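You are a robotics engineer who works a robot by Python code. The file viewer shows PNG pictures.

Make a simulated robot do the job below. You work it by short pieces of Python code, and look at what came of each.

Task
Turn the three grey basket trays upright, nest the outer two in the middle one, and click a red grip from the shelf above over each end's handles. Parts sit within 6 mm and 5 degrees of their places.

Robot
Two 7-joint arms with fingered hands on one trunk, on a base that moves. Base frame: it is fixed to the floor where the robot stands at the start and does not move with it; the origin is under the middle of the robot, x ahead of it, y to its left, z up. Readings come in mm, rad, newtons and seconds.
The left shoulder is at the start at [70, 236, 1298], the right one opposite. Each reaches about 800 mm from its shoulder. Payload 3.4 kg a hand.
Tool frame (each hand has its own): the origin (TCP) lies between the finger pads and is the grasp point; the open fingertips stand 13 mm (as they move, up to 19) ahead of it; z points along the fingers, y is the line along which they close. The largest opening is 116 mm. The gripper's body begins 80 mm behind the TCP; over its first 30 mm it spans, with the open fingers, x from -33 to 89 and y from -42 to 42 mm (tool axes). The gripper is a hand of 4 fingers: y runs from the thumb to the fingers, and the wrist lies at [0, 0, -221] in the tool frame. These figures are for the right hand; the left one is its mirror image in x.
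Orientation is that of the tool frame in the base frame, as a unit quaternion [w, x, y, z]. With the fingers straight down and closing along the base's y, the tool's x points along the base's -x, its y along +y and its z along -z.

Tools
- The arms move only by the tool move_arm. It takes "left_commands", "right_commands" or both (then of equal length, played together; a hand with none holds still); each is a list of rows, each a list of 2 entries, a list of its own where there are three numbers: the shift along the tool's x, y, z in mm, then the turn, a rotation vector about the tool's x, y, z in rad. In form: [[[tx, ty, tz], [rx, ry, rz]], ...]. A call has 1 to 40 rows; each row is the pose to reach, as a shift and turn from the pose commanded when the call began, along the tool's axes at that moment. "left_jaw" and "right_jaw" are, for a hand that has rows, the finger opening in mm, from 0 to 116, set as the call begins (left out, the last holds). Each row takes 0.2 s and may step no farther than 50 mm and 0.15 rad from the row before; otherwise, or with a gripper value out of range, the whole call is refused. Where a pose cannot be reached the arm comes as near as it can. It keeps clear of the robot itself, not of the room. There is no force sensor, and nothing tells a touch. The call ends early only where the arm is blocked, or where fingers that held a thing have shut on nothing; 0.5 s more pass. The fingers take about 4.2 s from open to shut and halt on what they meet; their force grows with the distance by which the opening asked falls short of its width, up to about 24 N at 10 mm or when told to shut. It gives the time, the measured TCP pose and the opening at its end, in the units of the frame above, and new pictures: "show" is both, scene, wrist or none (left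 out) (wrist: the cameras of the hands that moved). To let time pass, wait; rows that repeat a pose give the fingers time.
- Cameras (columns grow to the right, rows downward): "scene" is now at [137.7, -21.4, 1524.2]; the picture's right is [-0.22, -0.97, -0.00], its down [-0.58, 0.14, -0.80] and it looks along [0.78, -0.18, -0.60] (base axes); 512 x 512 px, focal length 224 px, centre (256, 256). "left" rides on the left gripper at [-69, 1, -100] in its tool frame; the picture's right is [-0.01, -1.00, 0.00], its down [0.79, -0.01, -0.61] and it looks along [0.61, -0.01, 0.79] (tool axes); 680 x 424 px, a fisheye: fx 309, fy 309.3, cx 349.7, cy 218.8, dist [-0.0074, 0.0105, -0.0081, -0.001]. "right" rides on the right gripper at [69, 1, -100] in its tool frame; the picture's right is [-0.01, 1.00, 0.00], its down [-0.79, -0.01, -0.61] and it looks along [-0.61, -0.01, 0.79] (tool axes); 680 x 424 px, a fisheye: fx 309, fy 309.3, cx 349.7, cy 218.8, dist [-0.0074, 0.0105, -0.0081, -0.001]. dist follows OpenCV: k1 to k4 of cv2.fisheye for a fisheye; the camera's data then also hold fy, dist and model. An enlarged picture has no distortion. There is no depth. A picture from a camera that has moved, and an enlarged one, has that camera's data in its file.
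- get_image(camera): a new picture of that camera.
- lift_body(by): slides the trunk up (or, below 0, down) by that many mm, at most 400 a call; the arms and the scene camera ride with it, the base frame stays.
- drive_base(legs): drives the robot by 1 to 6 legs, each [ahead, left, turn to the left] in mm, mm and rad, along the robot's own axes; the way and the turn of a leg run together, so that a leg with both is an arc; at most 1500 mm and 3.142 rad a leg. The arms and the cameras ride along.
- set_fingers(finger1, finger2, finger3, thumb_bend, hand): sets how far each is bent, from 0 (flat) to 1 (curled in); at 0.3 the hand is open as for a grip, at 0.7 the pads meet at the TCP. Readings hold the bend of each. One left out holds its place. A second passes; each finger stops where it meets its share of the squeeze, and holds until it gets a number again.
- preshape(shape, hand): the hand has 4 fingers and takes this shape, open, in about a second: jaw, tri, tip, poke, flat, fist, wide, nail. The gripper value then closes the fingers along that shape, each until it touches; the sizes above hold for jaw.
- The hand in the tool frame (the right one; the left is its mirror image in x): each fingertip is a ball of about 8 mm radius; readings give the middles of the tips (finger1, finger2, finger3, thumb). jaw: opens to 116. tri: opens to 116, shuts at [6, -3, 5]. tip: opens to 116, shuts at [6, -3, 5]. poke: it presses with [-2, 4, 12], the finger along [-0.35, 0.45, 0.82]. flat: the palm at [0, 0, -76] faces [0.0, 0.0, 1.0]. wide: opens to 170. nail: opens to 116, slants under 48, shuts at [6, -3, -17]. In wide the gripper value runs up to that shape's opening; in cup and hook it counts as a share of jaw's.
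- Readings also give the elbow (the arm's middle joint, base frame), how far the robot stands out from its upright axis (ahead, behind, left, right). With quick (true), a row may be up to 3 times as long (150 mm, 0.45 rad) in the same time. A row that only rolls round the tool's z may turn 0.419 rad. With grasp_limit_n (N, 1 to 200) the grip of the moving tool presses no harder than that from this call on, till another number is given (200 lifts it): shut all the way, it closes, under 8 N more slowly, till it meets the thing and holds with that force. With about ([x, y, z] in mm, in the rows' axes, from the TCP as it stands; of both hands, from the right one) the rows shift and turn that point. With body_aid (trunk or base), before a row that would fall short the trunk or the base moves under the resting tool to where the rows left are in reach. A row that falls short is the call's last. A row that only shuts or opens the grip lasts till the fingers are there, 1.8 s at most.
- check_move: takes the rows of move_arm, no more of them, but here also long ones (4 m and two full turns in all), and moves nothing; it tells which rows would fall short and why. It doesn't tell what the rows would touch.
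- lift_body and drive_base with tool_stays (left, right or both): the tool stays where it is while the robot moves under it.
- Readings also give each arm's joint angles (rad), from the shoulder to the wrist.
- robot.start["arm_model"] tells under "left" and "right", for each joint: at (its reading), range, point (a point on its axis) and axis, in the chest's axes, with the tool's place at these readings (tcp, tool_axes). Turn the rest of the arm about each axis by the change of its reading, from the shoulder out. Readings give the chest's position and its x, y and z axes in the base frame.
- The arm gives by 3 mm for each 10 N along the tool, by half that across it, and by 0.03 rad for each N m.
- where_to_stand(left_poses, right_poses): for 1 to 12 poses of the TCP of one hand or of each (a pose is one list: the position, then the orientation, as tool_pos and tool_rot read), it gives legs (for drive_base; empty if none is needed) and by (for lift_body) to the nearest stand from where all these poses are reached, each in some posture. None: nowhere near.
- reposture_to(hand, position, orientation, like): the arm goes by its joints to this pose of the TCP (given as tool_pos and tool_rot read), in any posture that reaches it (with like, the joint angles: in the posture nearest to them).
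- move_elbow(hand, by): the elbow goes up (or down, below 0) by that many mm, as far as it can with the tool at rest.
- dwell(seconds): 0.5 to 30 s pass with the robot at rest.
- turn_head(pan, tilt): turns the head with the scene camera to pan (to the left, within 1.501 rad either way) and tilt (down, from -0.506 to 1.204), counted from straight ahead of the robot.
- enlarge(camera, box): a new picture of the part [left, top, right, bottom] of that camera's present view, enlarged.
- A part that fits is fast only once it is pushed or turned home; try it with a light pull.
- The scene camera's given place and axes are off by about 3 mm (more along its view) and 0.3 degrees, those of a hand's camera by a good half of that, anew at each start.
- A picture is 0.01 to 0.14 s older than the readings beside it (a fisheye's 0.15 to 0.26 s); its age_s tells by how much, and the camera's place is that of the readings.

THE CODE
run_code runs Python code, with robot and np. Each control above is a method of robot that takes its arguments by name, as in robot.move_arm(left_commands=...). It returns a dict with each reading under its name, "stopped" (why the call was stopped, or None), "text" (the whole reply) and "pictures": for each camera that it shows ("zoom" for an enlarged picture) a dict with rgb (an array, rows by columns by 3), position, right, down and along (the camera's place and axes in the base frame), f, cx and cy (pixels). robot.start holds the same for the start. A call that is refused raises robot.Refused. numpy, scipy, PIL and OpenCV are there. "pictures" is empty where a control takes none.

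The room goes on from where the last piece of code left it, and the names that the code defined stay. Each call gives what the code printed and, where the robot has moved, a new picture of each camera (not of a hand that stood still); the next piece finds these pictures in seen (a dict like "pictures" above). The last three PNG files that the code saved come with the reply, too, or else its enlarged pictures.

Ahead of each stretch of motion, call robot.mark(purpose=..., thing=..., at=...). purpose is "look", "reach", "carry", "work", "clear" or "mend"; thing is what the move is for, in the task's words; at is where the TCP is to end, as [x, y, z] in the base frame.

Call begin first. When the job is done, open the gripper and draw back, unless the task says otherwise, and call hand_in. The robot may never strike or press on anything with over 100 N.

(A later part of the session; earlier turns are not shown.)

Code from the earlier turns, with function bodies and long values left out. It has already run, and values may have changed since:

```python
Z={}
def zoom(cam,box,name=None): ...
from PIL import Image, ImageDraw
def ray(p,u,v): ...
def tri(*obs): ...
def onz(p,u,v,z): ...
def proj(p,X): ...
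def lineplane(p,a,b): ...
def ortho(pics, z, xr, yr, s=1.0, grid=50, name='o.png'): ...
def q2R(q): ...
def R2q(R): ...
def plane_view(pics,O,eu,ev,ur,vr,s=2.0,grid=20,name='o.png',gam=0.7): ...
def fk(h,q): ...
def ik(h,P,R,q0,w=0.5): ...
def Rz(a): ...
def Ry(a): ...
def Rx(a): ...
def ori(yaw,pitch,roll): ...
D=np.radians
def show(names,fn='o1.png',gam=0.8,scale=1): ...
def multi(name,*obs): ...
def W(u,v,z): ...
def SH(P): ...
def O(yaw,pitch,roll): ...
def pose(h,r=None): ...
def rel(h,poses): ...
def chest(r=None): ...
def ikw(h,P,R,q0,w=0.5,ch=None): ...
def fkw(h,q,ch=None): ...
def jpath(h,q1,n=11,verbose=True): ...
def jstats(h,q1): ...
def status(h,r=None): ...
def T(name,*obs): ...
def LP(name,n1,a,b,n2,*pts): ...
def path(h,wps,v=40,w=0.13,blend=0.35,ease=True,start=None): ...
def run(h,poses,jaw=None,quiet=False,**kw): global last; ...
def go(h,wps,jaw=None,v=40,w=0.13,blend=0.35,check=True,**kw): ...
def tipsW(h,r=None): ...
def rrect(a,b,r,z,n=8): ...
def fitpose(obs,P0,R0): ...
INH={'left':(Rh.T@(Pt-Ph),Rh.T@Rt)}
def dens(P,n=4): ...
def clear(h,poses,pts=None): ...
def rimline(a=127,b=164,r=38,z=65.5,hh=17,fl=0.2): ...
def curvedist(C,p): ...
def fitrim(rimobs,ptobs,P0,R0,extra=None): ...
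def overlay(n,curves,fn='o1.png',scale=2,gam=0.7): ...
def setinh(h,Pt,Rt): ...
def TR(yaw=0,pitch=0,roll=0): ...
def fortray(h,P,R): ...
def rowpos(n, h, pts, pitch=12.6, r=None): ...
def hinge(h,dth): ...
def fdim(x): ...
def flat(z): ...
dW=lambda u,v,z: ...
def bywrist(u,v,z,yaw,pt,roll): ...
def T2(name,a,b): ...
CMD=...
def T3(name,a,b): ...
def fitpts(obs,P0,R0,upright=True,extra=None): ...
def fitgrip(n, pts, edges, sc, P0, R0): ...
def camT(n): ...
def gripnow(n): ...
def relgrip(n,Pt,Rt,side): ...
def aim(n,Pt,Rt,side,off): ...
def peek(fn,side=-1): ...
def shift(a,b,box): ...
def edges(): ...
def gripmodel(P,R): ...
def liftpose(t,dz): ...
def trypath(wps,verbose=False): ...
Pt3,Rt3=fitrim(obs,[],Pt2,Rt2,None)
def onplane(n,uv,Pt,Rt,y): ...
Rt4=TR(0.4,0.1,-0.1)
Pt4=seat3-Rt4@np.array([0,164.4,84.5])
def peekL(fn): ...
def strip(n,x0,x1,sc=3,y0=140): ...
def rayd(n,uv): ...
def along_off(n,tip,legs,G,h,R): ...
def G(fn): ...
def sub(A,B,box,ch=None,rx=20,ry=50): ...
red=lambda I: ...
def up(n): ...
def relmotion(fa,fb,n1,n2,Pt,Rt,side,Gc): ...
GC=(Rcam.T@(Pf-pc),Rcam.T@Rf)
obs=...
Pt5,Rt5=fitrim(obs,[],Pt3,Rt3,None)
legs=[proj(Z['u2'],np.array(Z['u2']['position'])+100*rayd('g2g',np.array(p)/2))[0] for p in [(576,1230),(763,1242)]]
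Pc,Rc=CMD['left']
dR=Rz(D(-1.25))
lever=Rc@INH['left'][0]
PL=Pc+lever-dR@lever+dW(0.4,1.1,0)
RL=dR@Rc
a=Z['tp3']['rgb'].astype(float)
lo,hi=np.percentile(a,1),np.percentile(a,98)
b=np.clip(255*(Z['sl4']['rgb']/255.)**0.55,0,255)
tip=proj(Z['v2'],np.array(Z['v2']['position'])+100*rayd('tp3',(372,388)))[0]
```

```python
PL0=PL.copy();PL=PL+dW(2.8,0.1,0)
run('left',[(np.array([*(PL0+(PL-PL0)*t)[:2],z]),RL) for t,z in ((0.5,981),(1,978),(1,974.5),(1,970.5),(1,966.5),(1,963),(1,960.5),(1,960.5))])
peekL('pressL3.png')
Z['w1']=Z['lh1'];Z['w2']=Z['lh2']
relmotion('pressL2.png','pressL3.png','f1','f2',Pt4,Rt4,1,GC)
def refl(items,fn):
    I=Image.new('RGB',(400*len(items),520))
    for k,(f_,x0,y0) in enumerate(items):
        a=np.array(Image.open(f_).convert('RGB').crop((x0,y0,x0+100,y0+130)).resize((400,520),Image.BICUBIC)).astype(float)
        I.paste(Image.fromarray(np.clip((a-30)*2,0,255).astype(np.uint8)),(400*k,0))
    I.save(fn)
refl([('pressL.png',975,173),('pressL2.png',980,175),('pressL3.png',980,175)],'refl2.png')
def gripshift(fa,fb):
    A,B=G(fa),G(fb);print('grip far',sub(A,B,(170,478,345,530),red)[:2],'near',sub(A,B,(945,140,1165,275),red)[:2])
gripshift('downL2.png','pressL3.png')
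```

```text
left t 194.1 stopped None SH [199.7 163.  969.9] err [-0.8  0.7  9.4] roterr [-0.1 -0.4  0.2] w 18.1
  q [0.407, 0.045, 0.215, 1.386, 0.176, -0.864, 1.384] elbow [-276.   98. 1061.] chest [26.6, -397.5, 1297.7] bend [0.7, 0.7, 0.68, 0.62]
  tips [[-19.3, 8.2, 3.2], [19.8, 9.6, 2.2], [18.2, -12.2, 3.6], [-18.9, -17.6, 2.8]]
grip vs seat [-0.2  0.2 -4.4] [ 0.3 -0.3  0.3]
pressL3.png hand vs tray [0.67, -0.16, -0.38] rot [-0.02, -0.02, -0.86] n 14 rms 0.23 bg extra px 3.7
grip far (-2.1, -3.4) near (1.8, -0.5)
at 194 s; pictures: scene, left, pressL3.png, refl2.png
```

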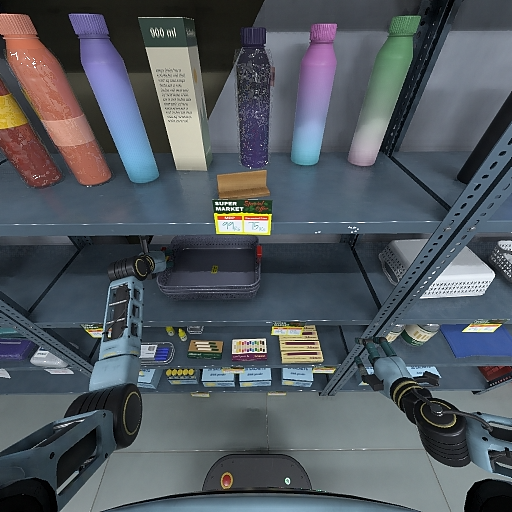

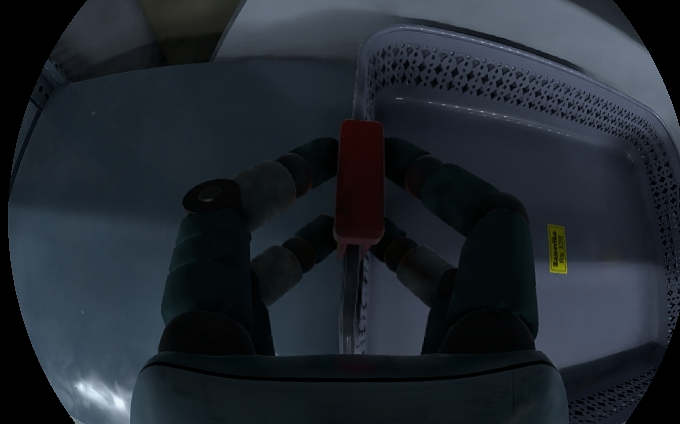

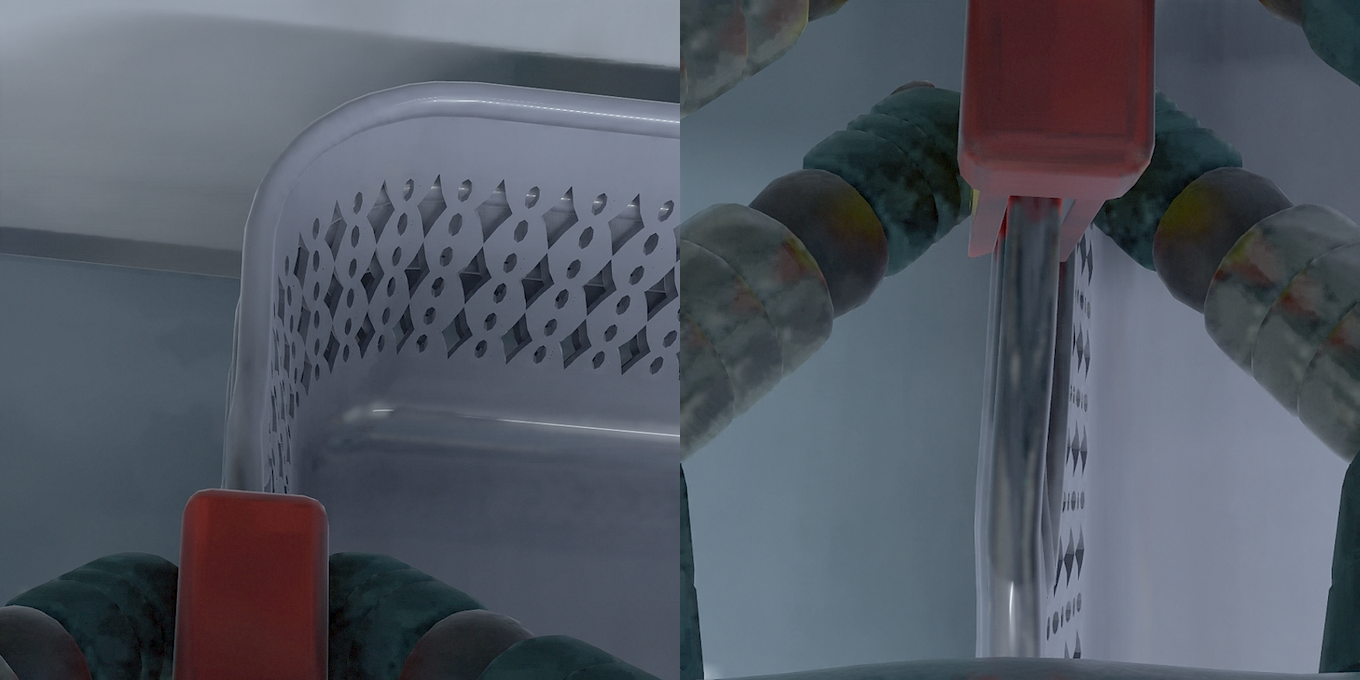

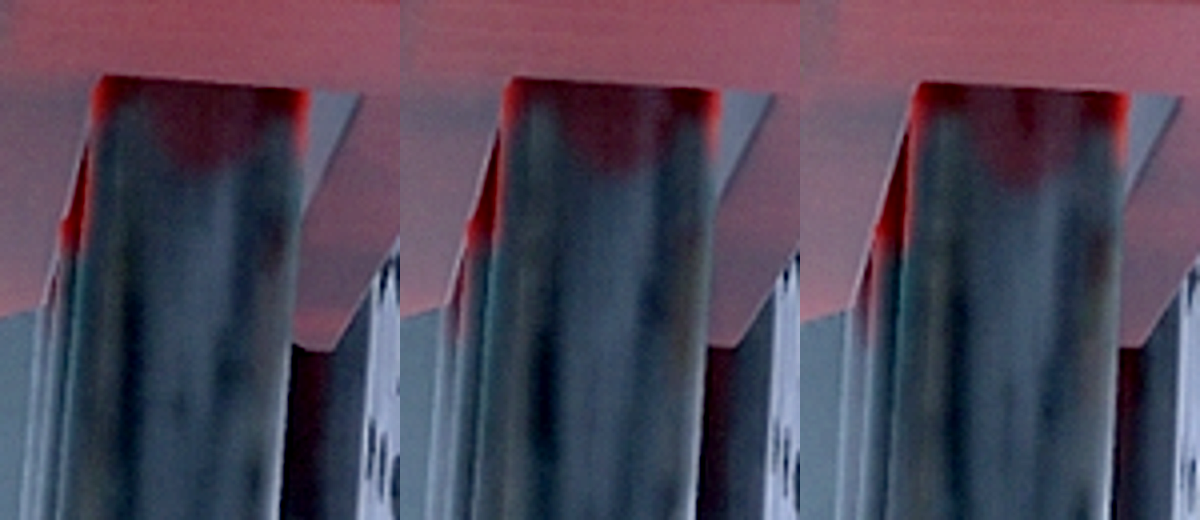

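```python
robot.mark(purpose='work',thing='second red grip: light pull to check that it has clicked on',at=[float(PL[0]),float(PL[1]),970.0])
run('left',[(np.array([PL[0],PL[1],z]),RL) for z in (963,965.5,967.5,969.0)])
peekL('pullL2.png')
Z['x1']=Z['lh1'];Z['x2']=Z['lh2']
relmotion('pressL3.png','pullL2.png','w1','w2',Pt4,Rt4,1,GC)
gripshift('downL2.png','pullL2.png')
refl([('pressL3.png',980,175),('pullL2.png',980,175),('pullL.png',980,175)],'refl3.png')
```

```text
left t 195.5 stopped None SH [202.9 163.5 969.4] err [2.4 1.2 0.4] roterr [0.1 0.1 0.1] w 19.0
  q [0.414, 0.045, 0.213, 1.389, 0.169, -0.883, 1.388] elbow [-277.  101. 1058.] chest [30.3, -396.5, 1298.9] bend [0.7, 0.7, 0.68, 0.61]
  tips [[-19.3, 8.2, 3.2], [19.8, 9.6, 2.2], [18.2, -12.2, 3.6], [-18.9, -17.6, 2.8]]
grip vs seat [ 3.   1.9 -2.7] [0.4 0.3 0.4]
pullL2.png hand vs tray [-0.38, -0.14, -0.37] rot [0.03, 0.36, 0.45] n 14 rms 0.2 bg extra px 6.4
grip far (-2.8, -1.3) near (-0.0, 0.8)
at 195 s; pictures: scene, left, pullL2.png, refl3.png
```

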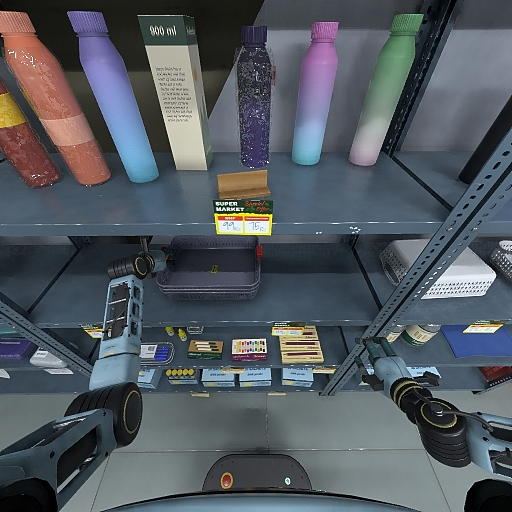

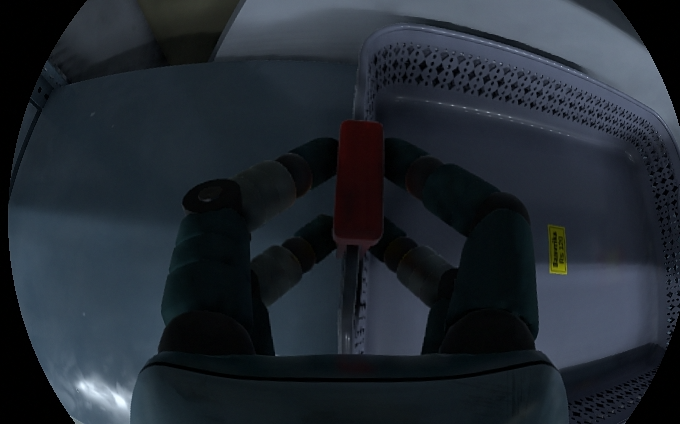

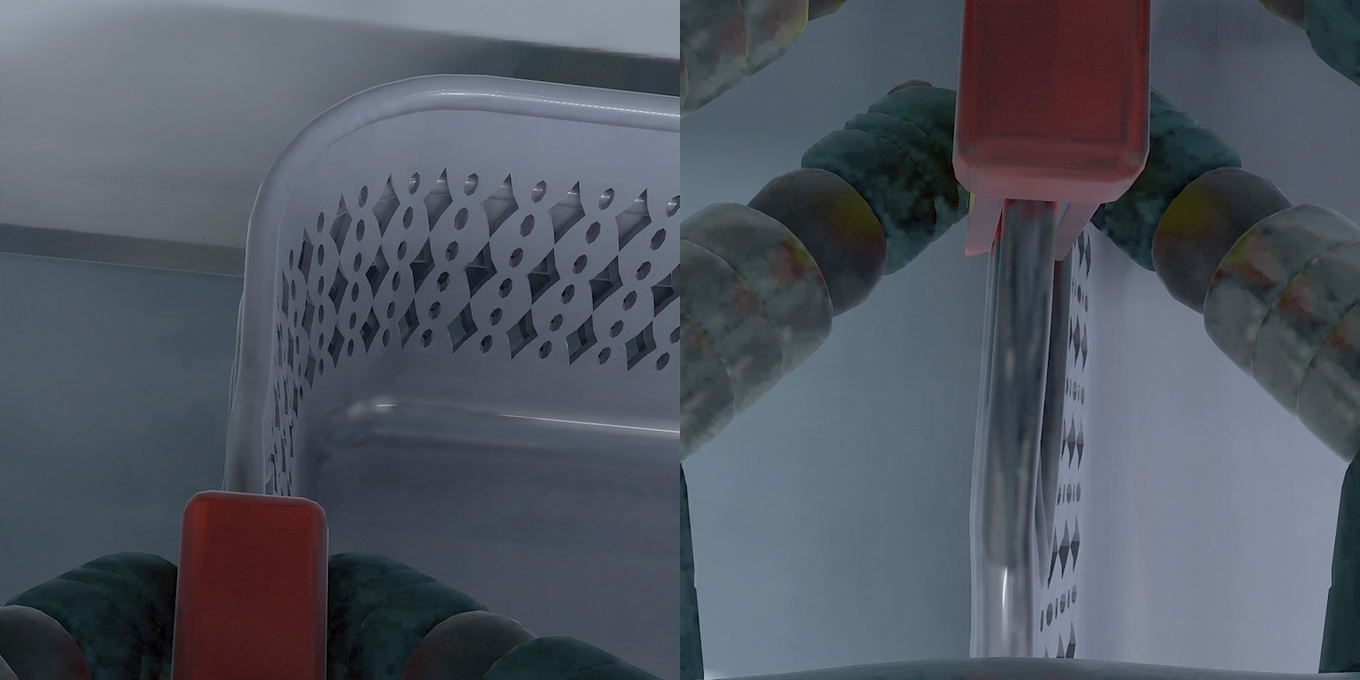

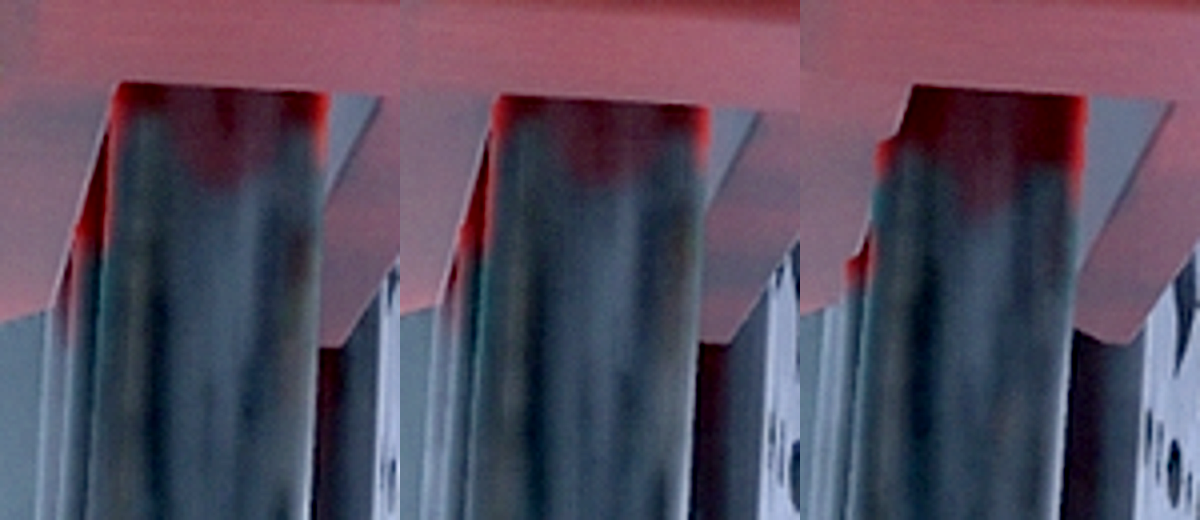

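```python
Z['rfull']=robot.get_image(camera='right')['pictures']['right']
c=proj(Z['rfull'],Pt4+Rt4@np.array([0,164.4,66]))[0];print(c,SH(np.array(Z['rfull']['position'])))
zoom('right',[int(c[0]-22),int(c[1]-26),int(c[0]+22),int(c[1]+26)],'rl')
zoom('scene',[140,235,190,285],'sl5')
show(['rl','sl5'],'sideL.png',gam=0.5,scale=1.3)
refl([('h_h.png',960,150),('h_q.png',960,150),('h_i.png',960,150),('h_s.png',960,150)],'refl4.png')
```

```text
[255.9 331.9] [-189.9 -510.   993.3]
at 195 s; pictures: sideL.png, refl4.png
```

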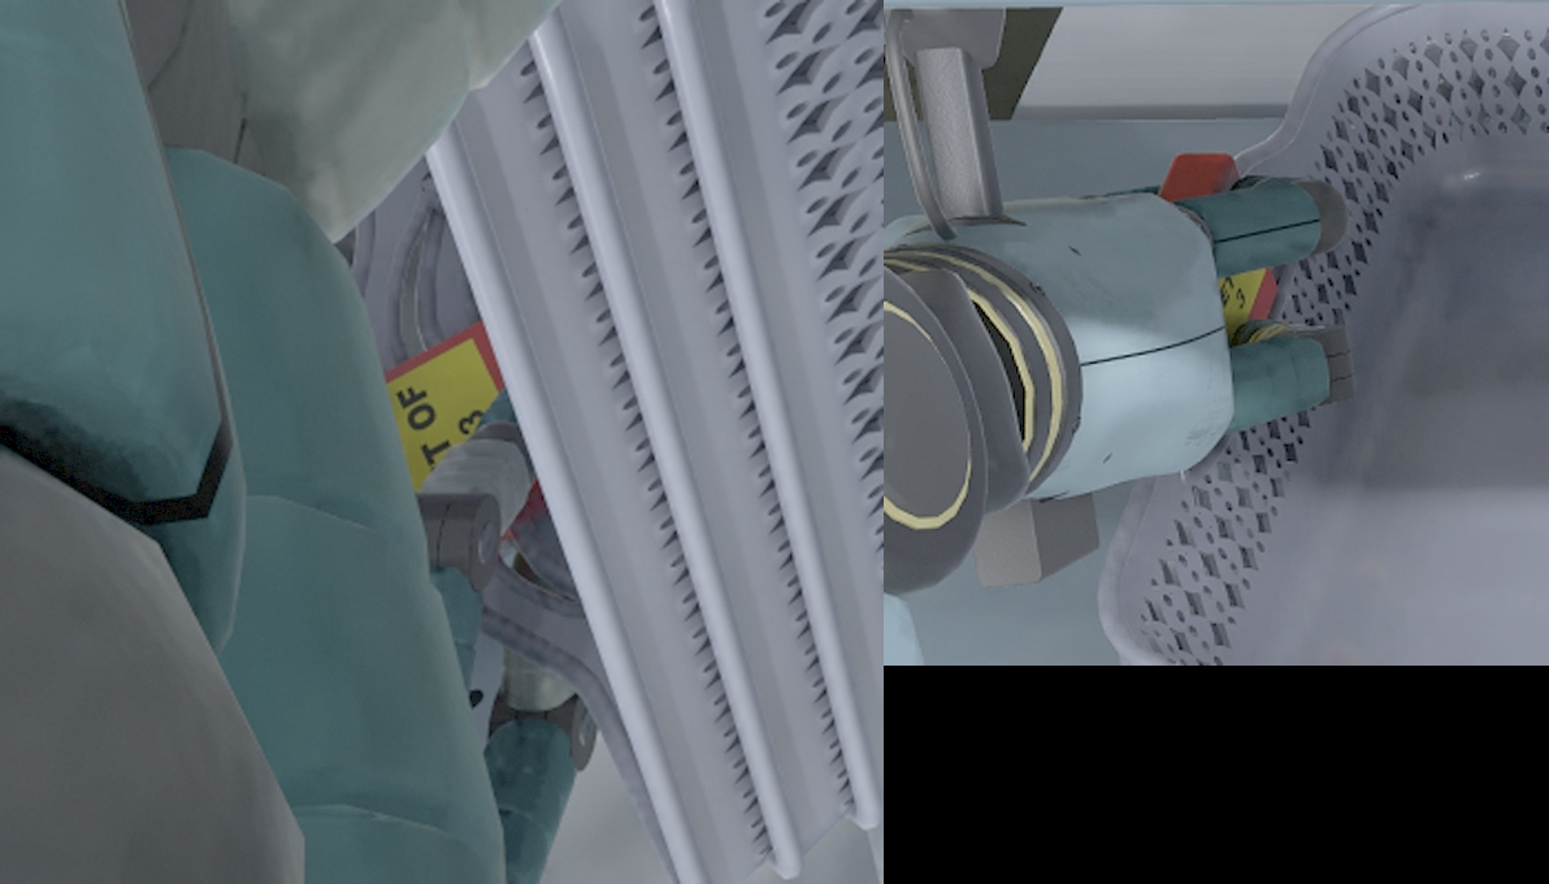

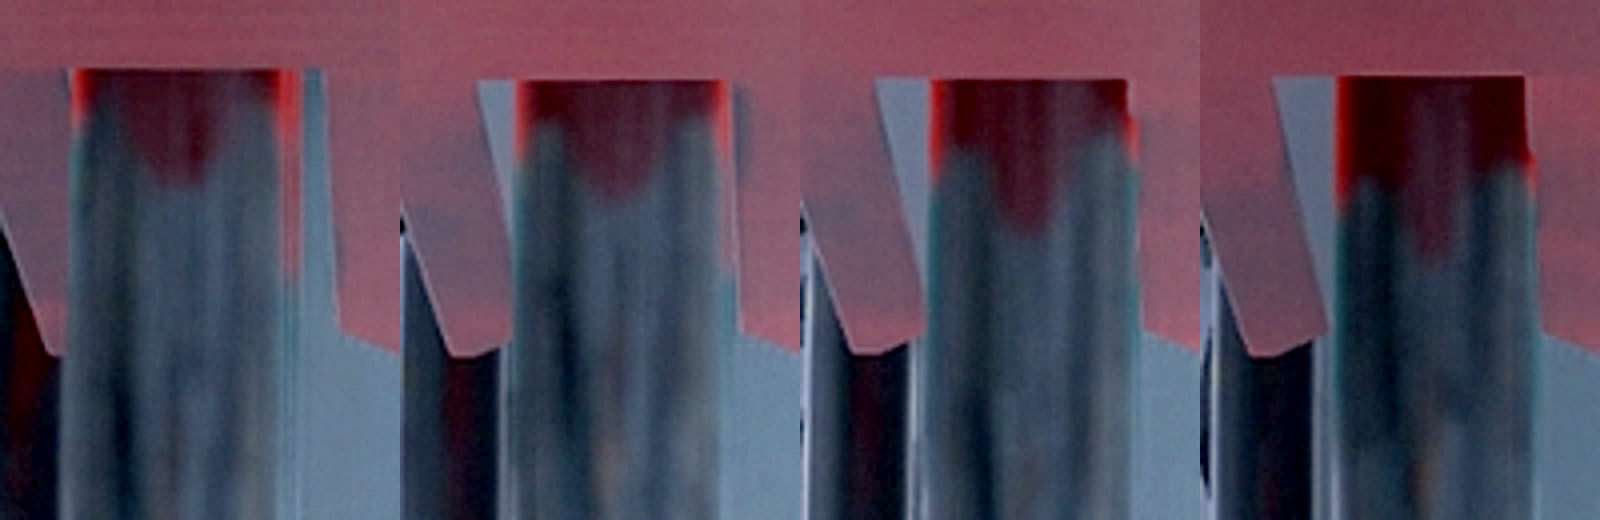

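```python
def instr(tag):
    zoom('right',[255,300,335,380],'iR'+tag);zoom('scene',[205,185,285,265],'iS'+tag);zoom('scene',[140,265,220,345],'iT'+tag)
instr('0')
show(['iR0','iS0','iT0'],'instr0.png',gam=0.55,scale=1.0)
```

```text
at 195 s; pictures: instr0.png
```

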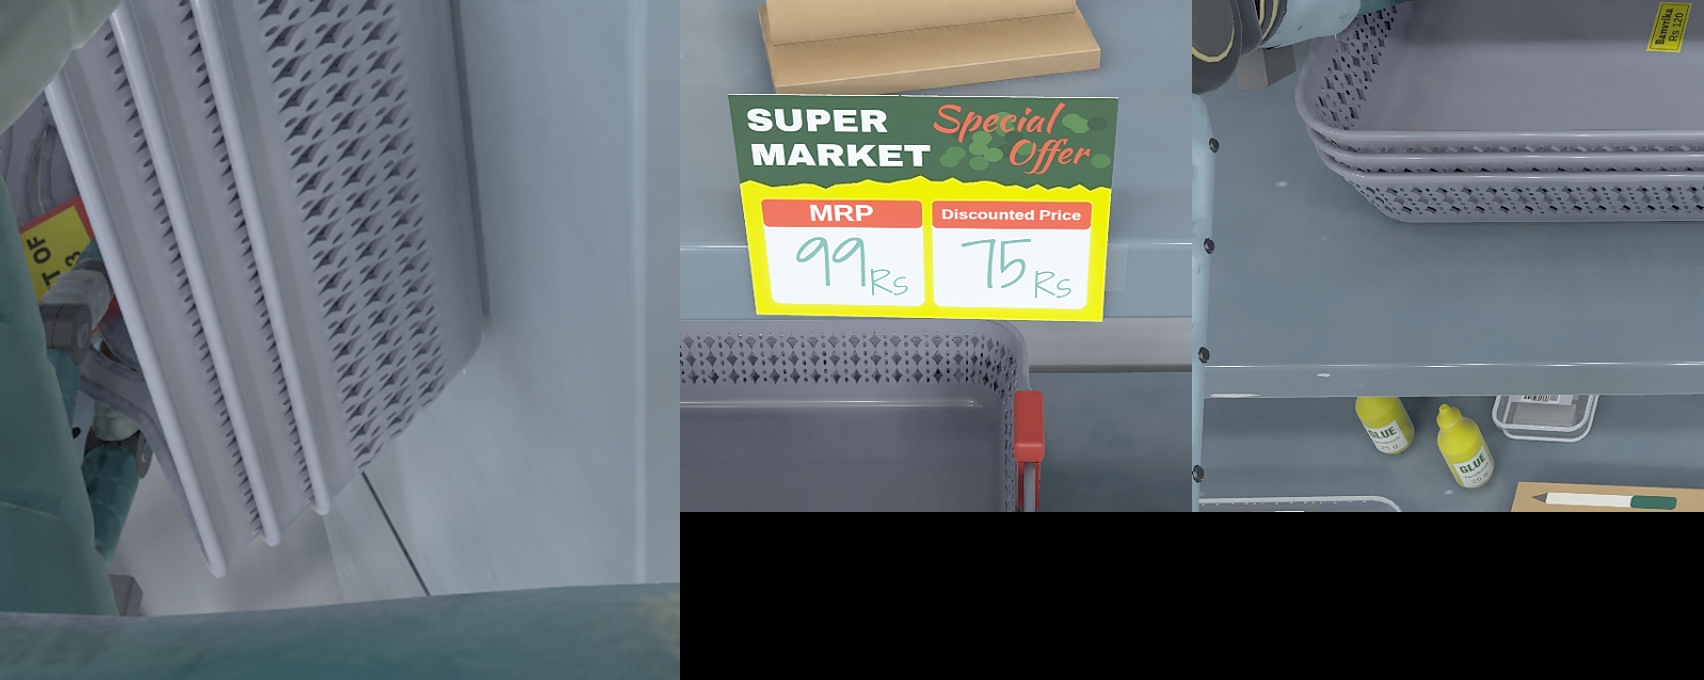

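```python
def F(n): return Z[n]['rgb'].astype(np.float32)
def cmpi(a,b):
    A,B=F('iR'+a),F('iR'+b)
    print(' R: wall',sub(A,B,(320,280,430,420),ry=20)[:2],'toprim',sub(A,B,(190,530,240,590),ry=20)[:2],'midrim',sub(A,B,(255,510,290,555),ry=20)[:2],'grip',sub(A,B,(28,195,70,260),red,ry=20)[:2],'| line',sub(A,B,(380,500,480,585),ry=20)[:2],'edge',sub(A,B,(615,200,660,400),rx=18,ry=0)[0])
    A,B=F('iS'+a),F('iS'+b);print(' S: tag',sub(A,B,(60,100,420,310),ry=20)[:2],'grip1',sub(A,B,(325,380,375,490),ry=20)[:2])
    A,B=F('iT'+a),F('iT'+b);print(' T: tray',sub(A,B,(170,172,400,225),ry=15,rx=8)[:2],'static',sub(A,B,(20,360,150,405),ry=15)[:2])
run('left',[(np.array([PL[0],PL[1],z]),RL) for z in (969.8,970.5)])
peekL('pullL3.png');instr('1')
relmotion('pressL3.png','pullL3.png','w1','w2',Pt4,Rt4,1,GC)
gripshift('downL2.png','pullL3.png');cmpi('0','1')
```

```text
left t 195.9 stopped None SH [203.2 163.6 969.6] err [ 2.7  1.3 -0.9] roterr [0.1 0.3 0.1] w 19.0
  q [0.412, 0.045, 0.213, 1.393, 0.169, -0.887, 1.388] elbow [-277.  101. 1058.] chest [31.2, -396.8, 1296.6] bend [0.7, 0.7, 0.68, 0.61]
  tips [[-18.4, 8.2, 4.1], [19.8, 9.6, 2.2], [18.2, -12.2, 3.6], [-18.9, -17.6, 2.8]]
grip vs seat [ 3.4  2.  -2.5] [0.3 0.4 0.4]
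pullL3.png hand vs tray [-0.38, -0.22, -0.04] rot [0.14, 0.48, 0.59] n 14 rms 0.16 bg extra px 9.2
grip far (-2.8, -0.8) near (0.6, -0.2)
 R: wall (0.0, 0.2) toprim (-0.2, 0.9) midrim (-0.5, -0.1) grip (0.1, -0.9) | line (1.8, 5.2) edge 0.9
 S: tag (0.1, 0.8) grip1 (0.0, 0.4)
 T: tray (-0.8, 0.1) static (-1.9, 0.9)
at 196 s; pictures: scene, pullL3.png
```

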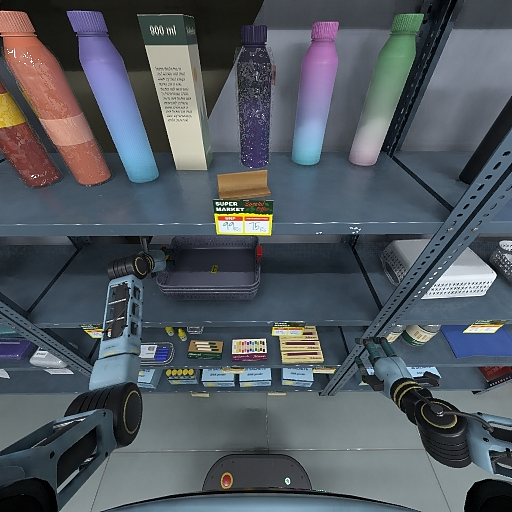

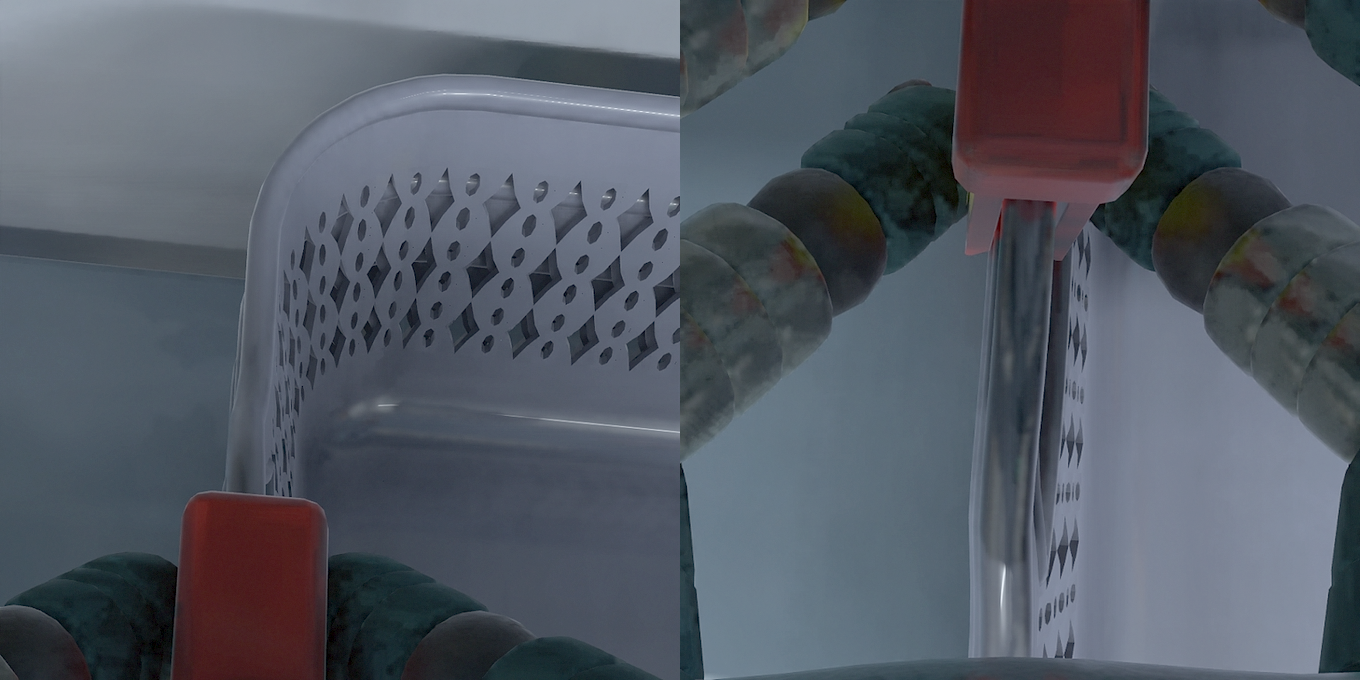

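```python
robot.mark(purpose='work',thing='second red grip: press it firmly home',at=[float(PL[0]),float(PL[1]),968.0])
def pl(z): return (np.array([PL[0],PL[1],z])+dW(0.3*max(0,968-z),0,0),RL)
run('left',[pl(z) for z in (968,965,962,959,957,955.5,955.5)])
peekL('pressL4.png');instr('2')
relmotion('pressL3.png','pressL4.png','w1','w2',Pt4,Rt4,1,GC)
gripshift('downL2.png','pressL4.png');cmpi('0','2')
refl([('pressL3.png',980,175),('pullL3.png',980,175),('pressL4.png',980,175)],'refl5.png')
```

```text
left t 197.4 stopped None SH [202.5 163.7 968.3] err [-1.7  1.4 12.8] roterr [ 0.3 -0.7  0.2] w 19.3
  q [0.421, 0.049, 0.215, 1.356, 0.178, -0.848, 1.375] elbow [-270.  101. 1059.] chest [24.5, -398.9, 1297.5] bend [0.7, 0.7, 0.68, 0.61]
  tips [[-19.2, 9.2, 4.2], [19.8, 9.6, 2.2], [18.2, -12.2, 3.6], [-19.2, -16.8, 2.2]]
grip vs seat [ 3.   0.8 -2.8] [ 0.2 -0.5  0.6]
pressL4.png hand vs tray [-0.25, -0.28, -0.5] rot [0.35, -0.14, 0.52] n 14 rms 0.19 bg extra px 10.3
grip far (-4.4, -6.0) near (1.2, -1.6)
 R: wall (0.4, -9.7) toprim (1.1, -12.9) midrim (1.3, -11.9) grip (-2.0, -7.0) | line (3.1, -6.2) edge -0.1
 S: tag (-4.8, -2.4) grip1 (-2.9, -1.0)
 T: tray (0.1, -2.8) static (0.8, -3.0)
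at 197 s; pictures: scene, right, pressL4.png, refl5.png
```

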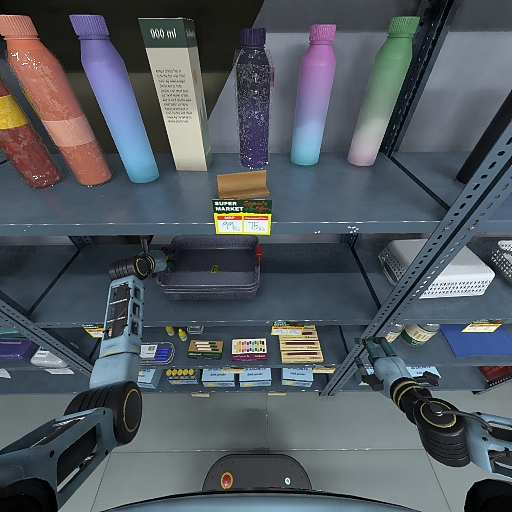

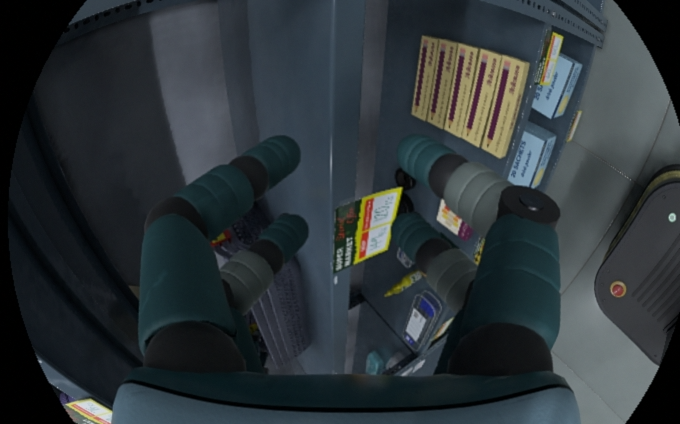

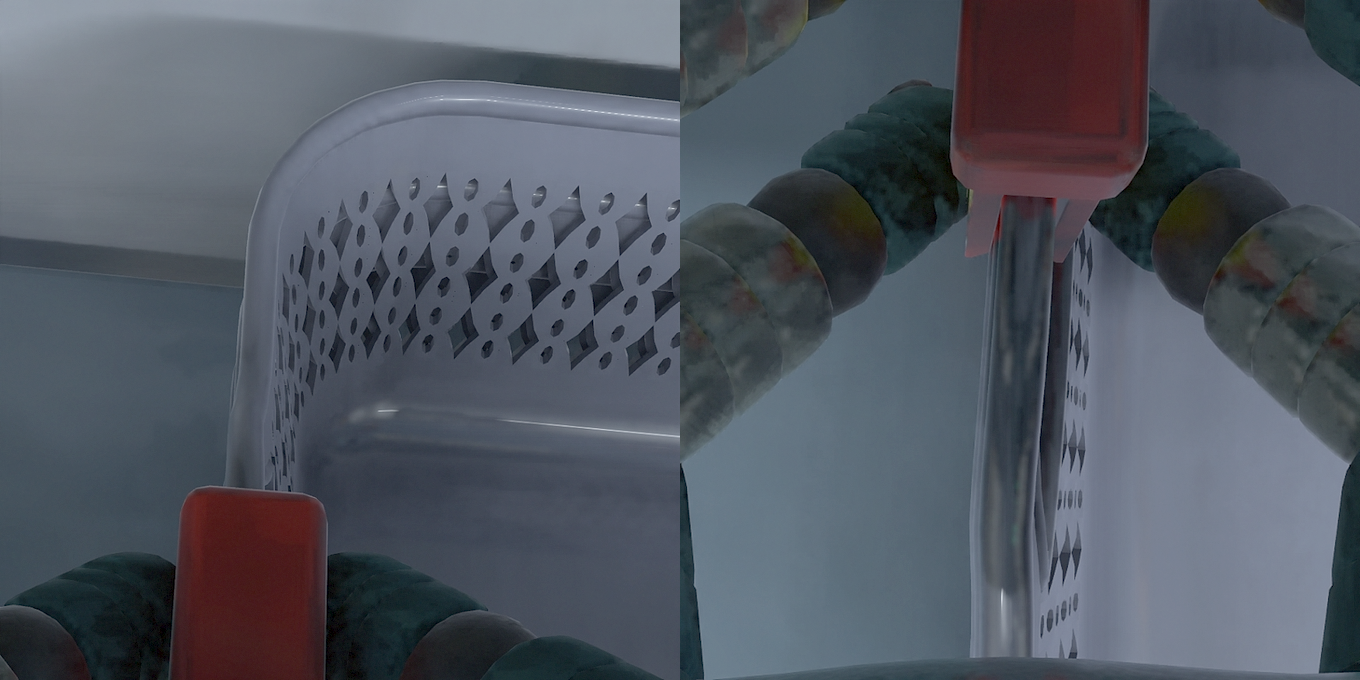

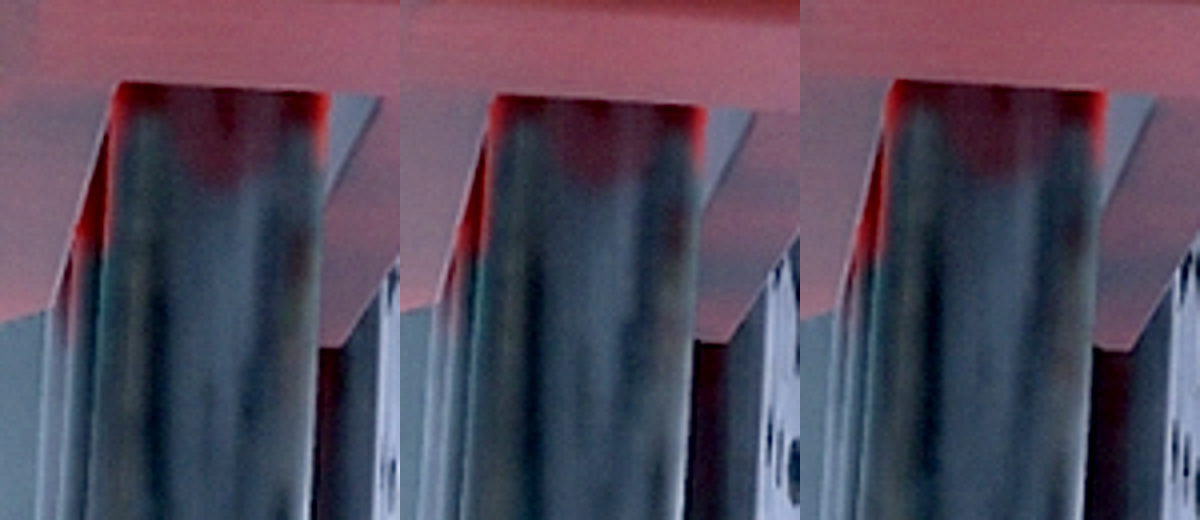

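```python
robot.mark(purpose='work',thing='second red grip: light pull to check that it has clicked on',at=[float(PL[0]),float(PL[1]),971.0])
run('left',[pl(z) for z in (958.5,962,965,967.5,969.3,970.5)])
peekL('pullL4.png');instr('3')
relmotion('pressL3.png','pullL4.png','w1','w2',Pt4,Rt4,1,GC)
gripshift('downL2.png','pullL4.png');cmpi('0','3')
show(['iR0','iR3'],'instr3.png',gam=0.55,scale=1.0)
```

```text
left t 199.1 stopped None SH [202.9 164.8 970.1] err [ 2.4  2.5 -0.4] roterr [0.2 0.1 0.2] w 19.3
  q [0.407, 0.059, 0.199, 1.398, 0.175, -0.883, 1.401] elbow [-275.  103. 1058.] chest [32.8, -397.5, 1299.1] bend [0.7, 0.7, 0.68, 0.61]
  tips [[-19.2, 9.2, 4.2], [18.7, 9.2, 3.1], [18.2, -12.2, 3.6], [-18.7, -17.5, 3.4]]
grip vs seat [ 3.2  3.2 -2.7] [0.3 0.3 0.5]
pullL4.png hand vs tray [-0.39, -0.28, -0.01] rot [0.22, 0.5, 0.5] n 14 rms 0.17 bg extra px 10.0
grip far (-3.9, -1.5) near (0.1, 0.1)
 R: wall (-0.6, 1.3) toprim (-0.8, -0.2) midrim (-0.3, 0.7) grip (0.7, -0.2) | line (0.0, 1.9) edge 1.1
 S: tag (0.6, 2.5) grip1 (-0.9, 0.8)
 T: tray (-2.1, 0.0) static (-1.1, 1.5)
at 199 s; pictures: scene, right, pullL4.png, instr3.png
```

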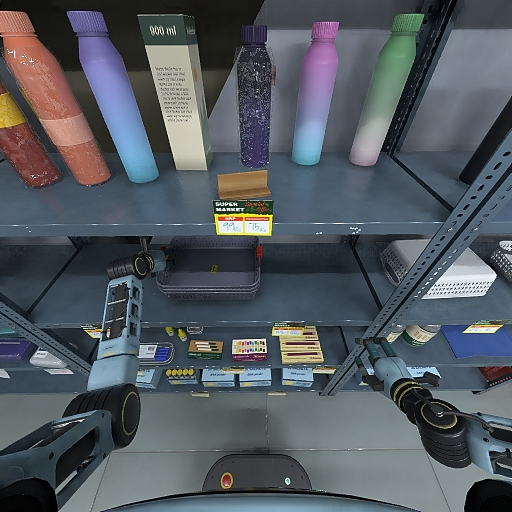

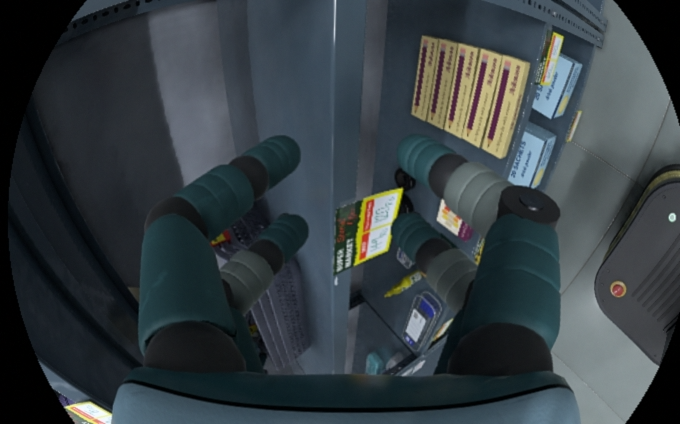

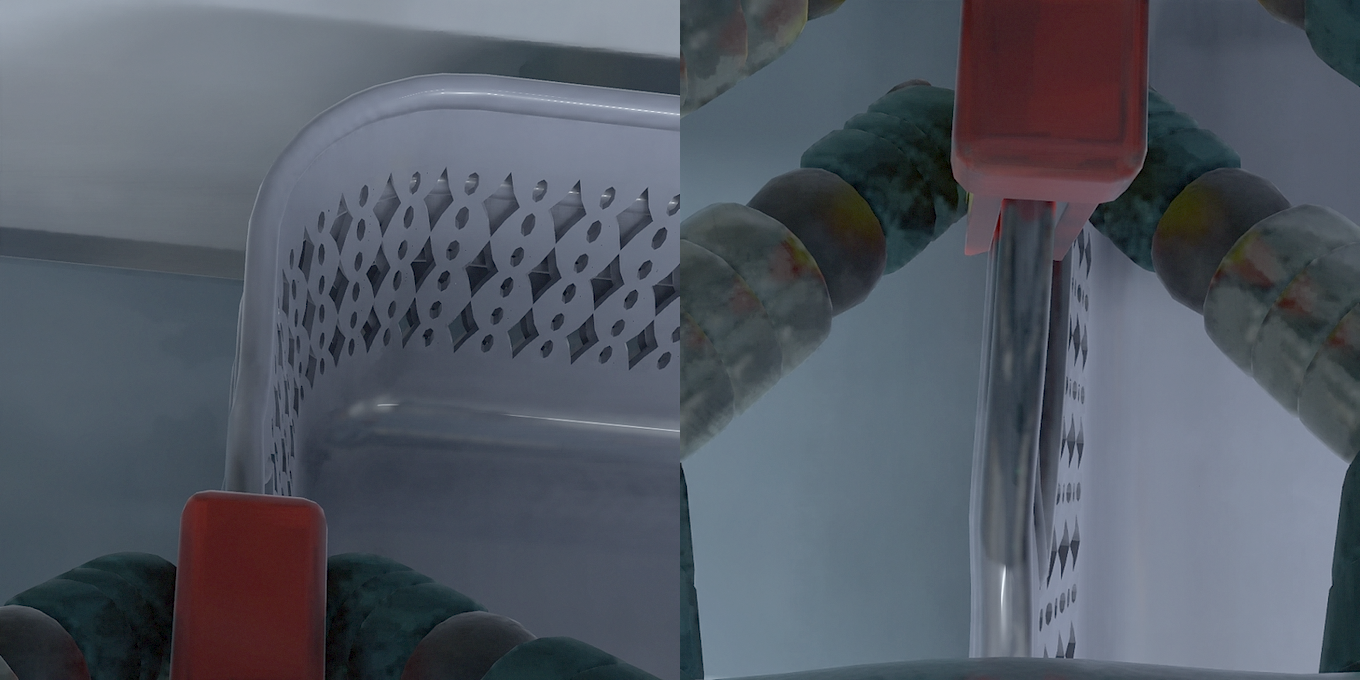

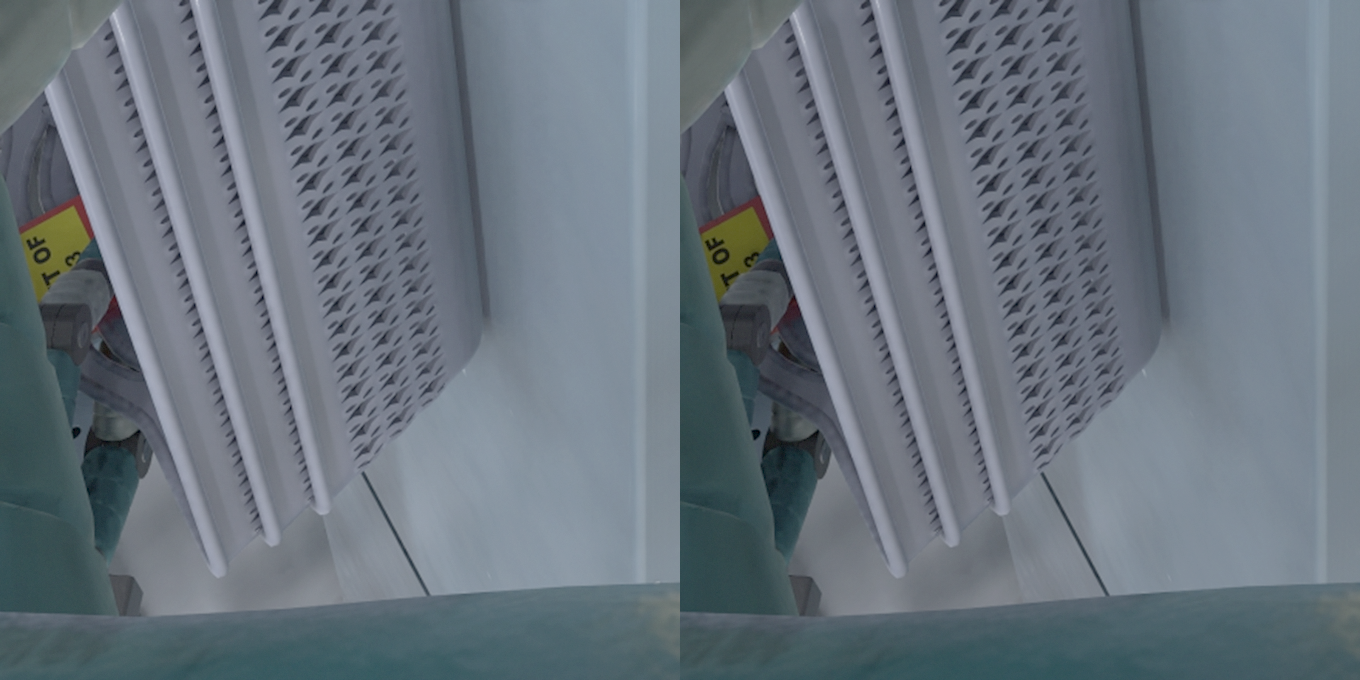

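```python
run('left',[pl(z) for z in (971.0,971.5)])
peekL('pullL5.png');instr('4')
relmotion('pressL3.png','pullL5.png','w1','w2',Pt4,Rt4,1,GC)
gripshift('downL2.png','pullL5.png');cmpi('3','4')
```

```text
left t 199.7 stopped None SH [202.6 164.5 971.4] err [ 2.1  2.2 -0.1] roterr [0.2 0.2 0.1] w 19.3
  q [0.408, 0.059, 0.199, 1.398, 0.175, -0.883, 1.401] elbow [-275.  103. 1058.] chest [32.7, -397.5, 1299.2] bend [0.7, 0.7, 0.68, 0.61]
  tips [[-19.2, 9.2, 4.2], [18.7, 9.2, 3.1], [18.2, -12.2, 3.6], [-18.7, -17.5, 3.4]]
grip vs seat [ 3.3  3.2 -2.2] [0.3 0.2 0.5]
pullL5.png hand vs tray [-0.39, -0.2, -0.16] rot [-0.03, 0.38, 0.45] n 14 rms 0.22 bg extra px 13.8
grip far (-3.3, -1.0) near (0.6, 0.0)
 R: wall (-3.2, 1.8) toprim (-4.1, 2.3) midrim (-4.0, 2.4) grip (-2.2, 0.9) | line (-1.9, -4.1) edge -0.3
 S: tag (-0.1, 0.1) grip1 (-0.0, 0.1)
 T: tray (-0.6, -0.7) static (-0.6, 0.0)
at 200 s; pictures: scene, pullL5.png
```

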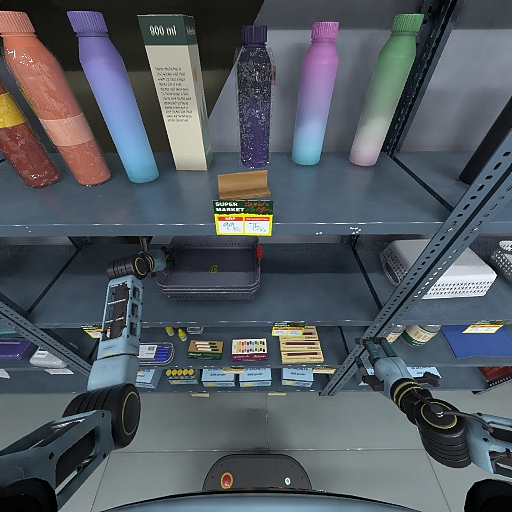

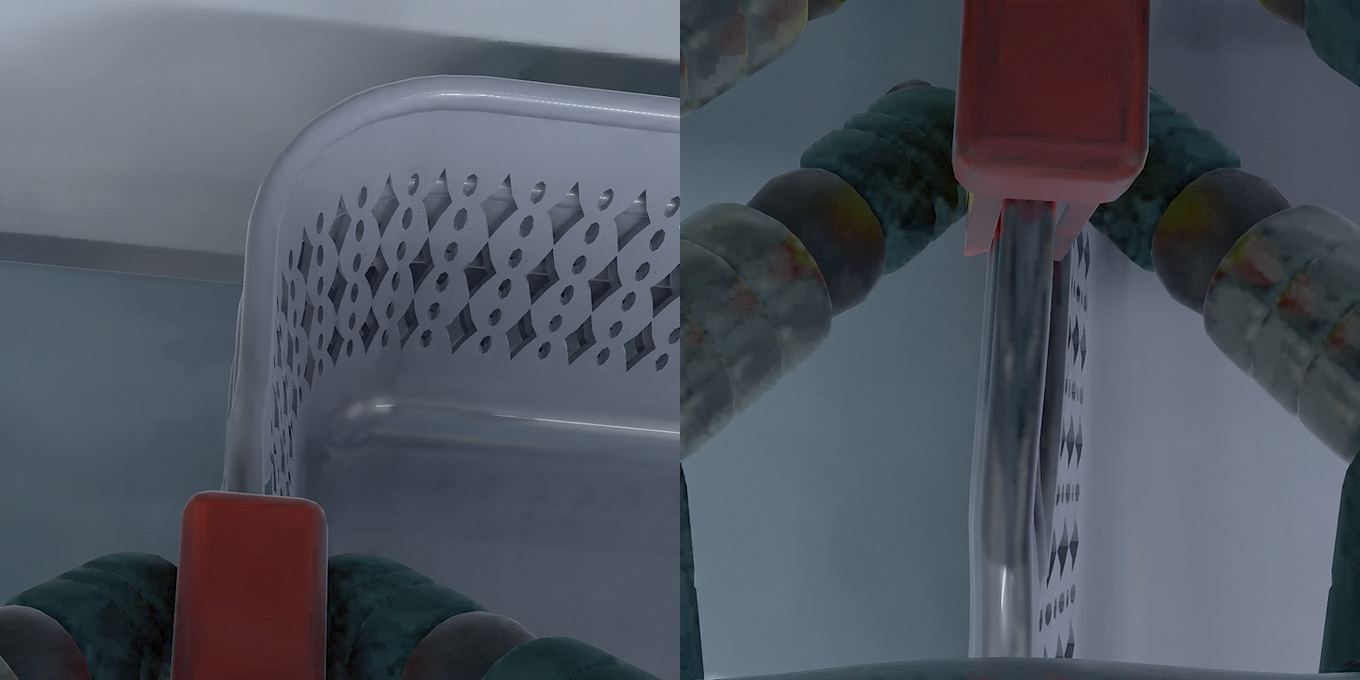

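```python
run('left',[pl(z) for z in (972.7,974.2,975.5)])
peekL('pullL6.png');instr('5')
relmotion('pressL3.png','pullL6.png','w1','w2',Pt4,Rt4,1,GC)
gripshift('downL2.png','pullL6.png');cmpi('3','5')
show(['iR3','iR5'],'instr5.png',gam=0.55,scale=1.0)
```

```text
left t 200.6 stopped None SH [201.1 165.5 974.8] err [ 0.6  3.2 -0.7] roterr [0.3 0.2 0.1] w 19.2
  q [0.407, 0.058, 0.199, 1.412, 0.171, -0.897, 1.403] elbow [-275.  103. 1058.] chest [32.8, -397.5, 1299.2] bend [0.7, 0.7, 0.68, 0.61]
  tips [[-19.2, 7.9, 3.5], [18.7, 9.2, 3.1], [18.2, -12.2, 3.6], [-18.7, -17.5, 3.4]]
grip vs seat [1.9 3.4 2.6] [0.3 0.2 0.6]
pullL6.png hand vs tray [-0.38, -0.01, -0.18] rot [-0.56, 0.37, 0.34] n 14 rms 0.31 bg extra px 23.1
grip far (-1.1, -0.8) near (0.5, 1.0)
 R: wall (-10.3, 7.8) toprim (-12.9, 10.0) midrim (-12.9, 9.8) grip (-7.6, 5.2) | line (0.1, -1.3) edge -0.1
 S: tag (-0.1, 0.1) grip1 (0.0, 0.2)
 T: tray (-2.8, -3.3) static (0.0, 0.0)
at 201 s; pictures: scene, left, pullL6.png, instr5.png
```

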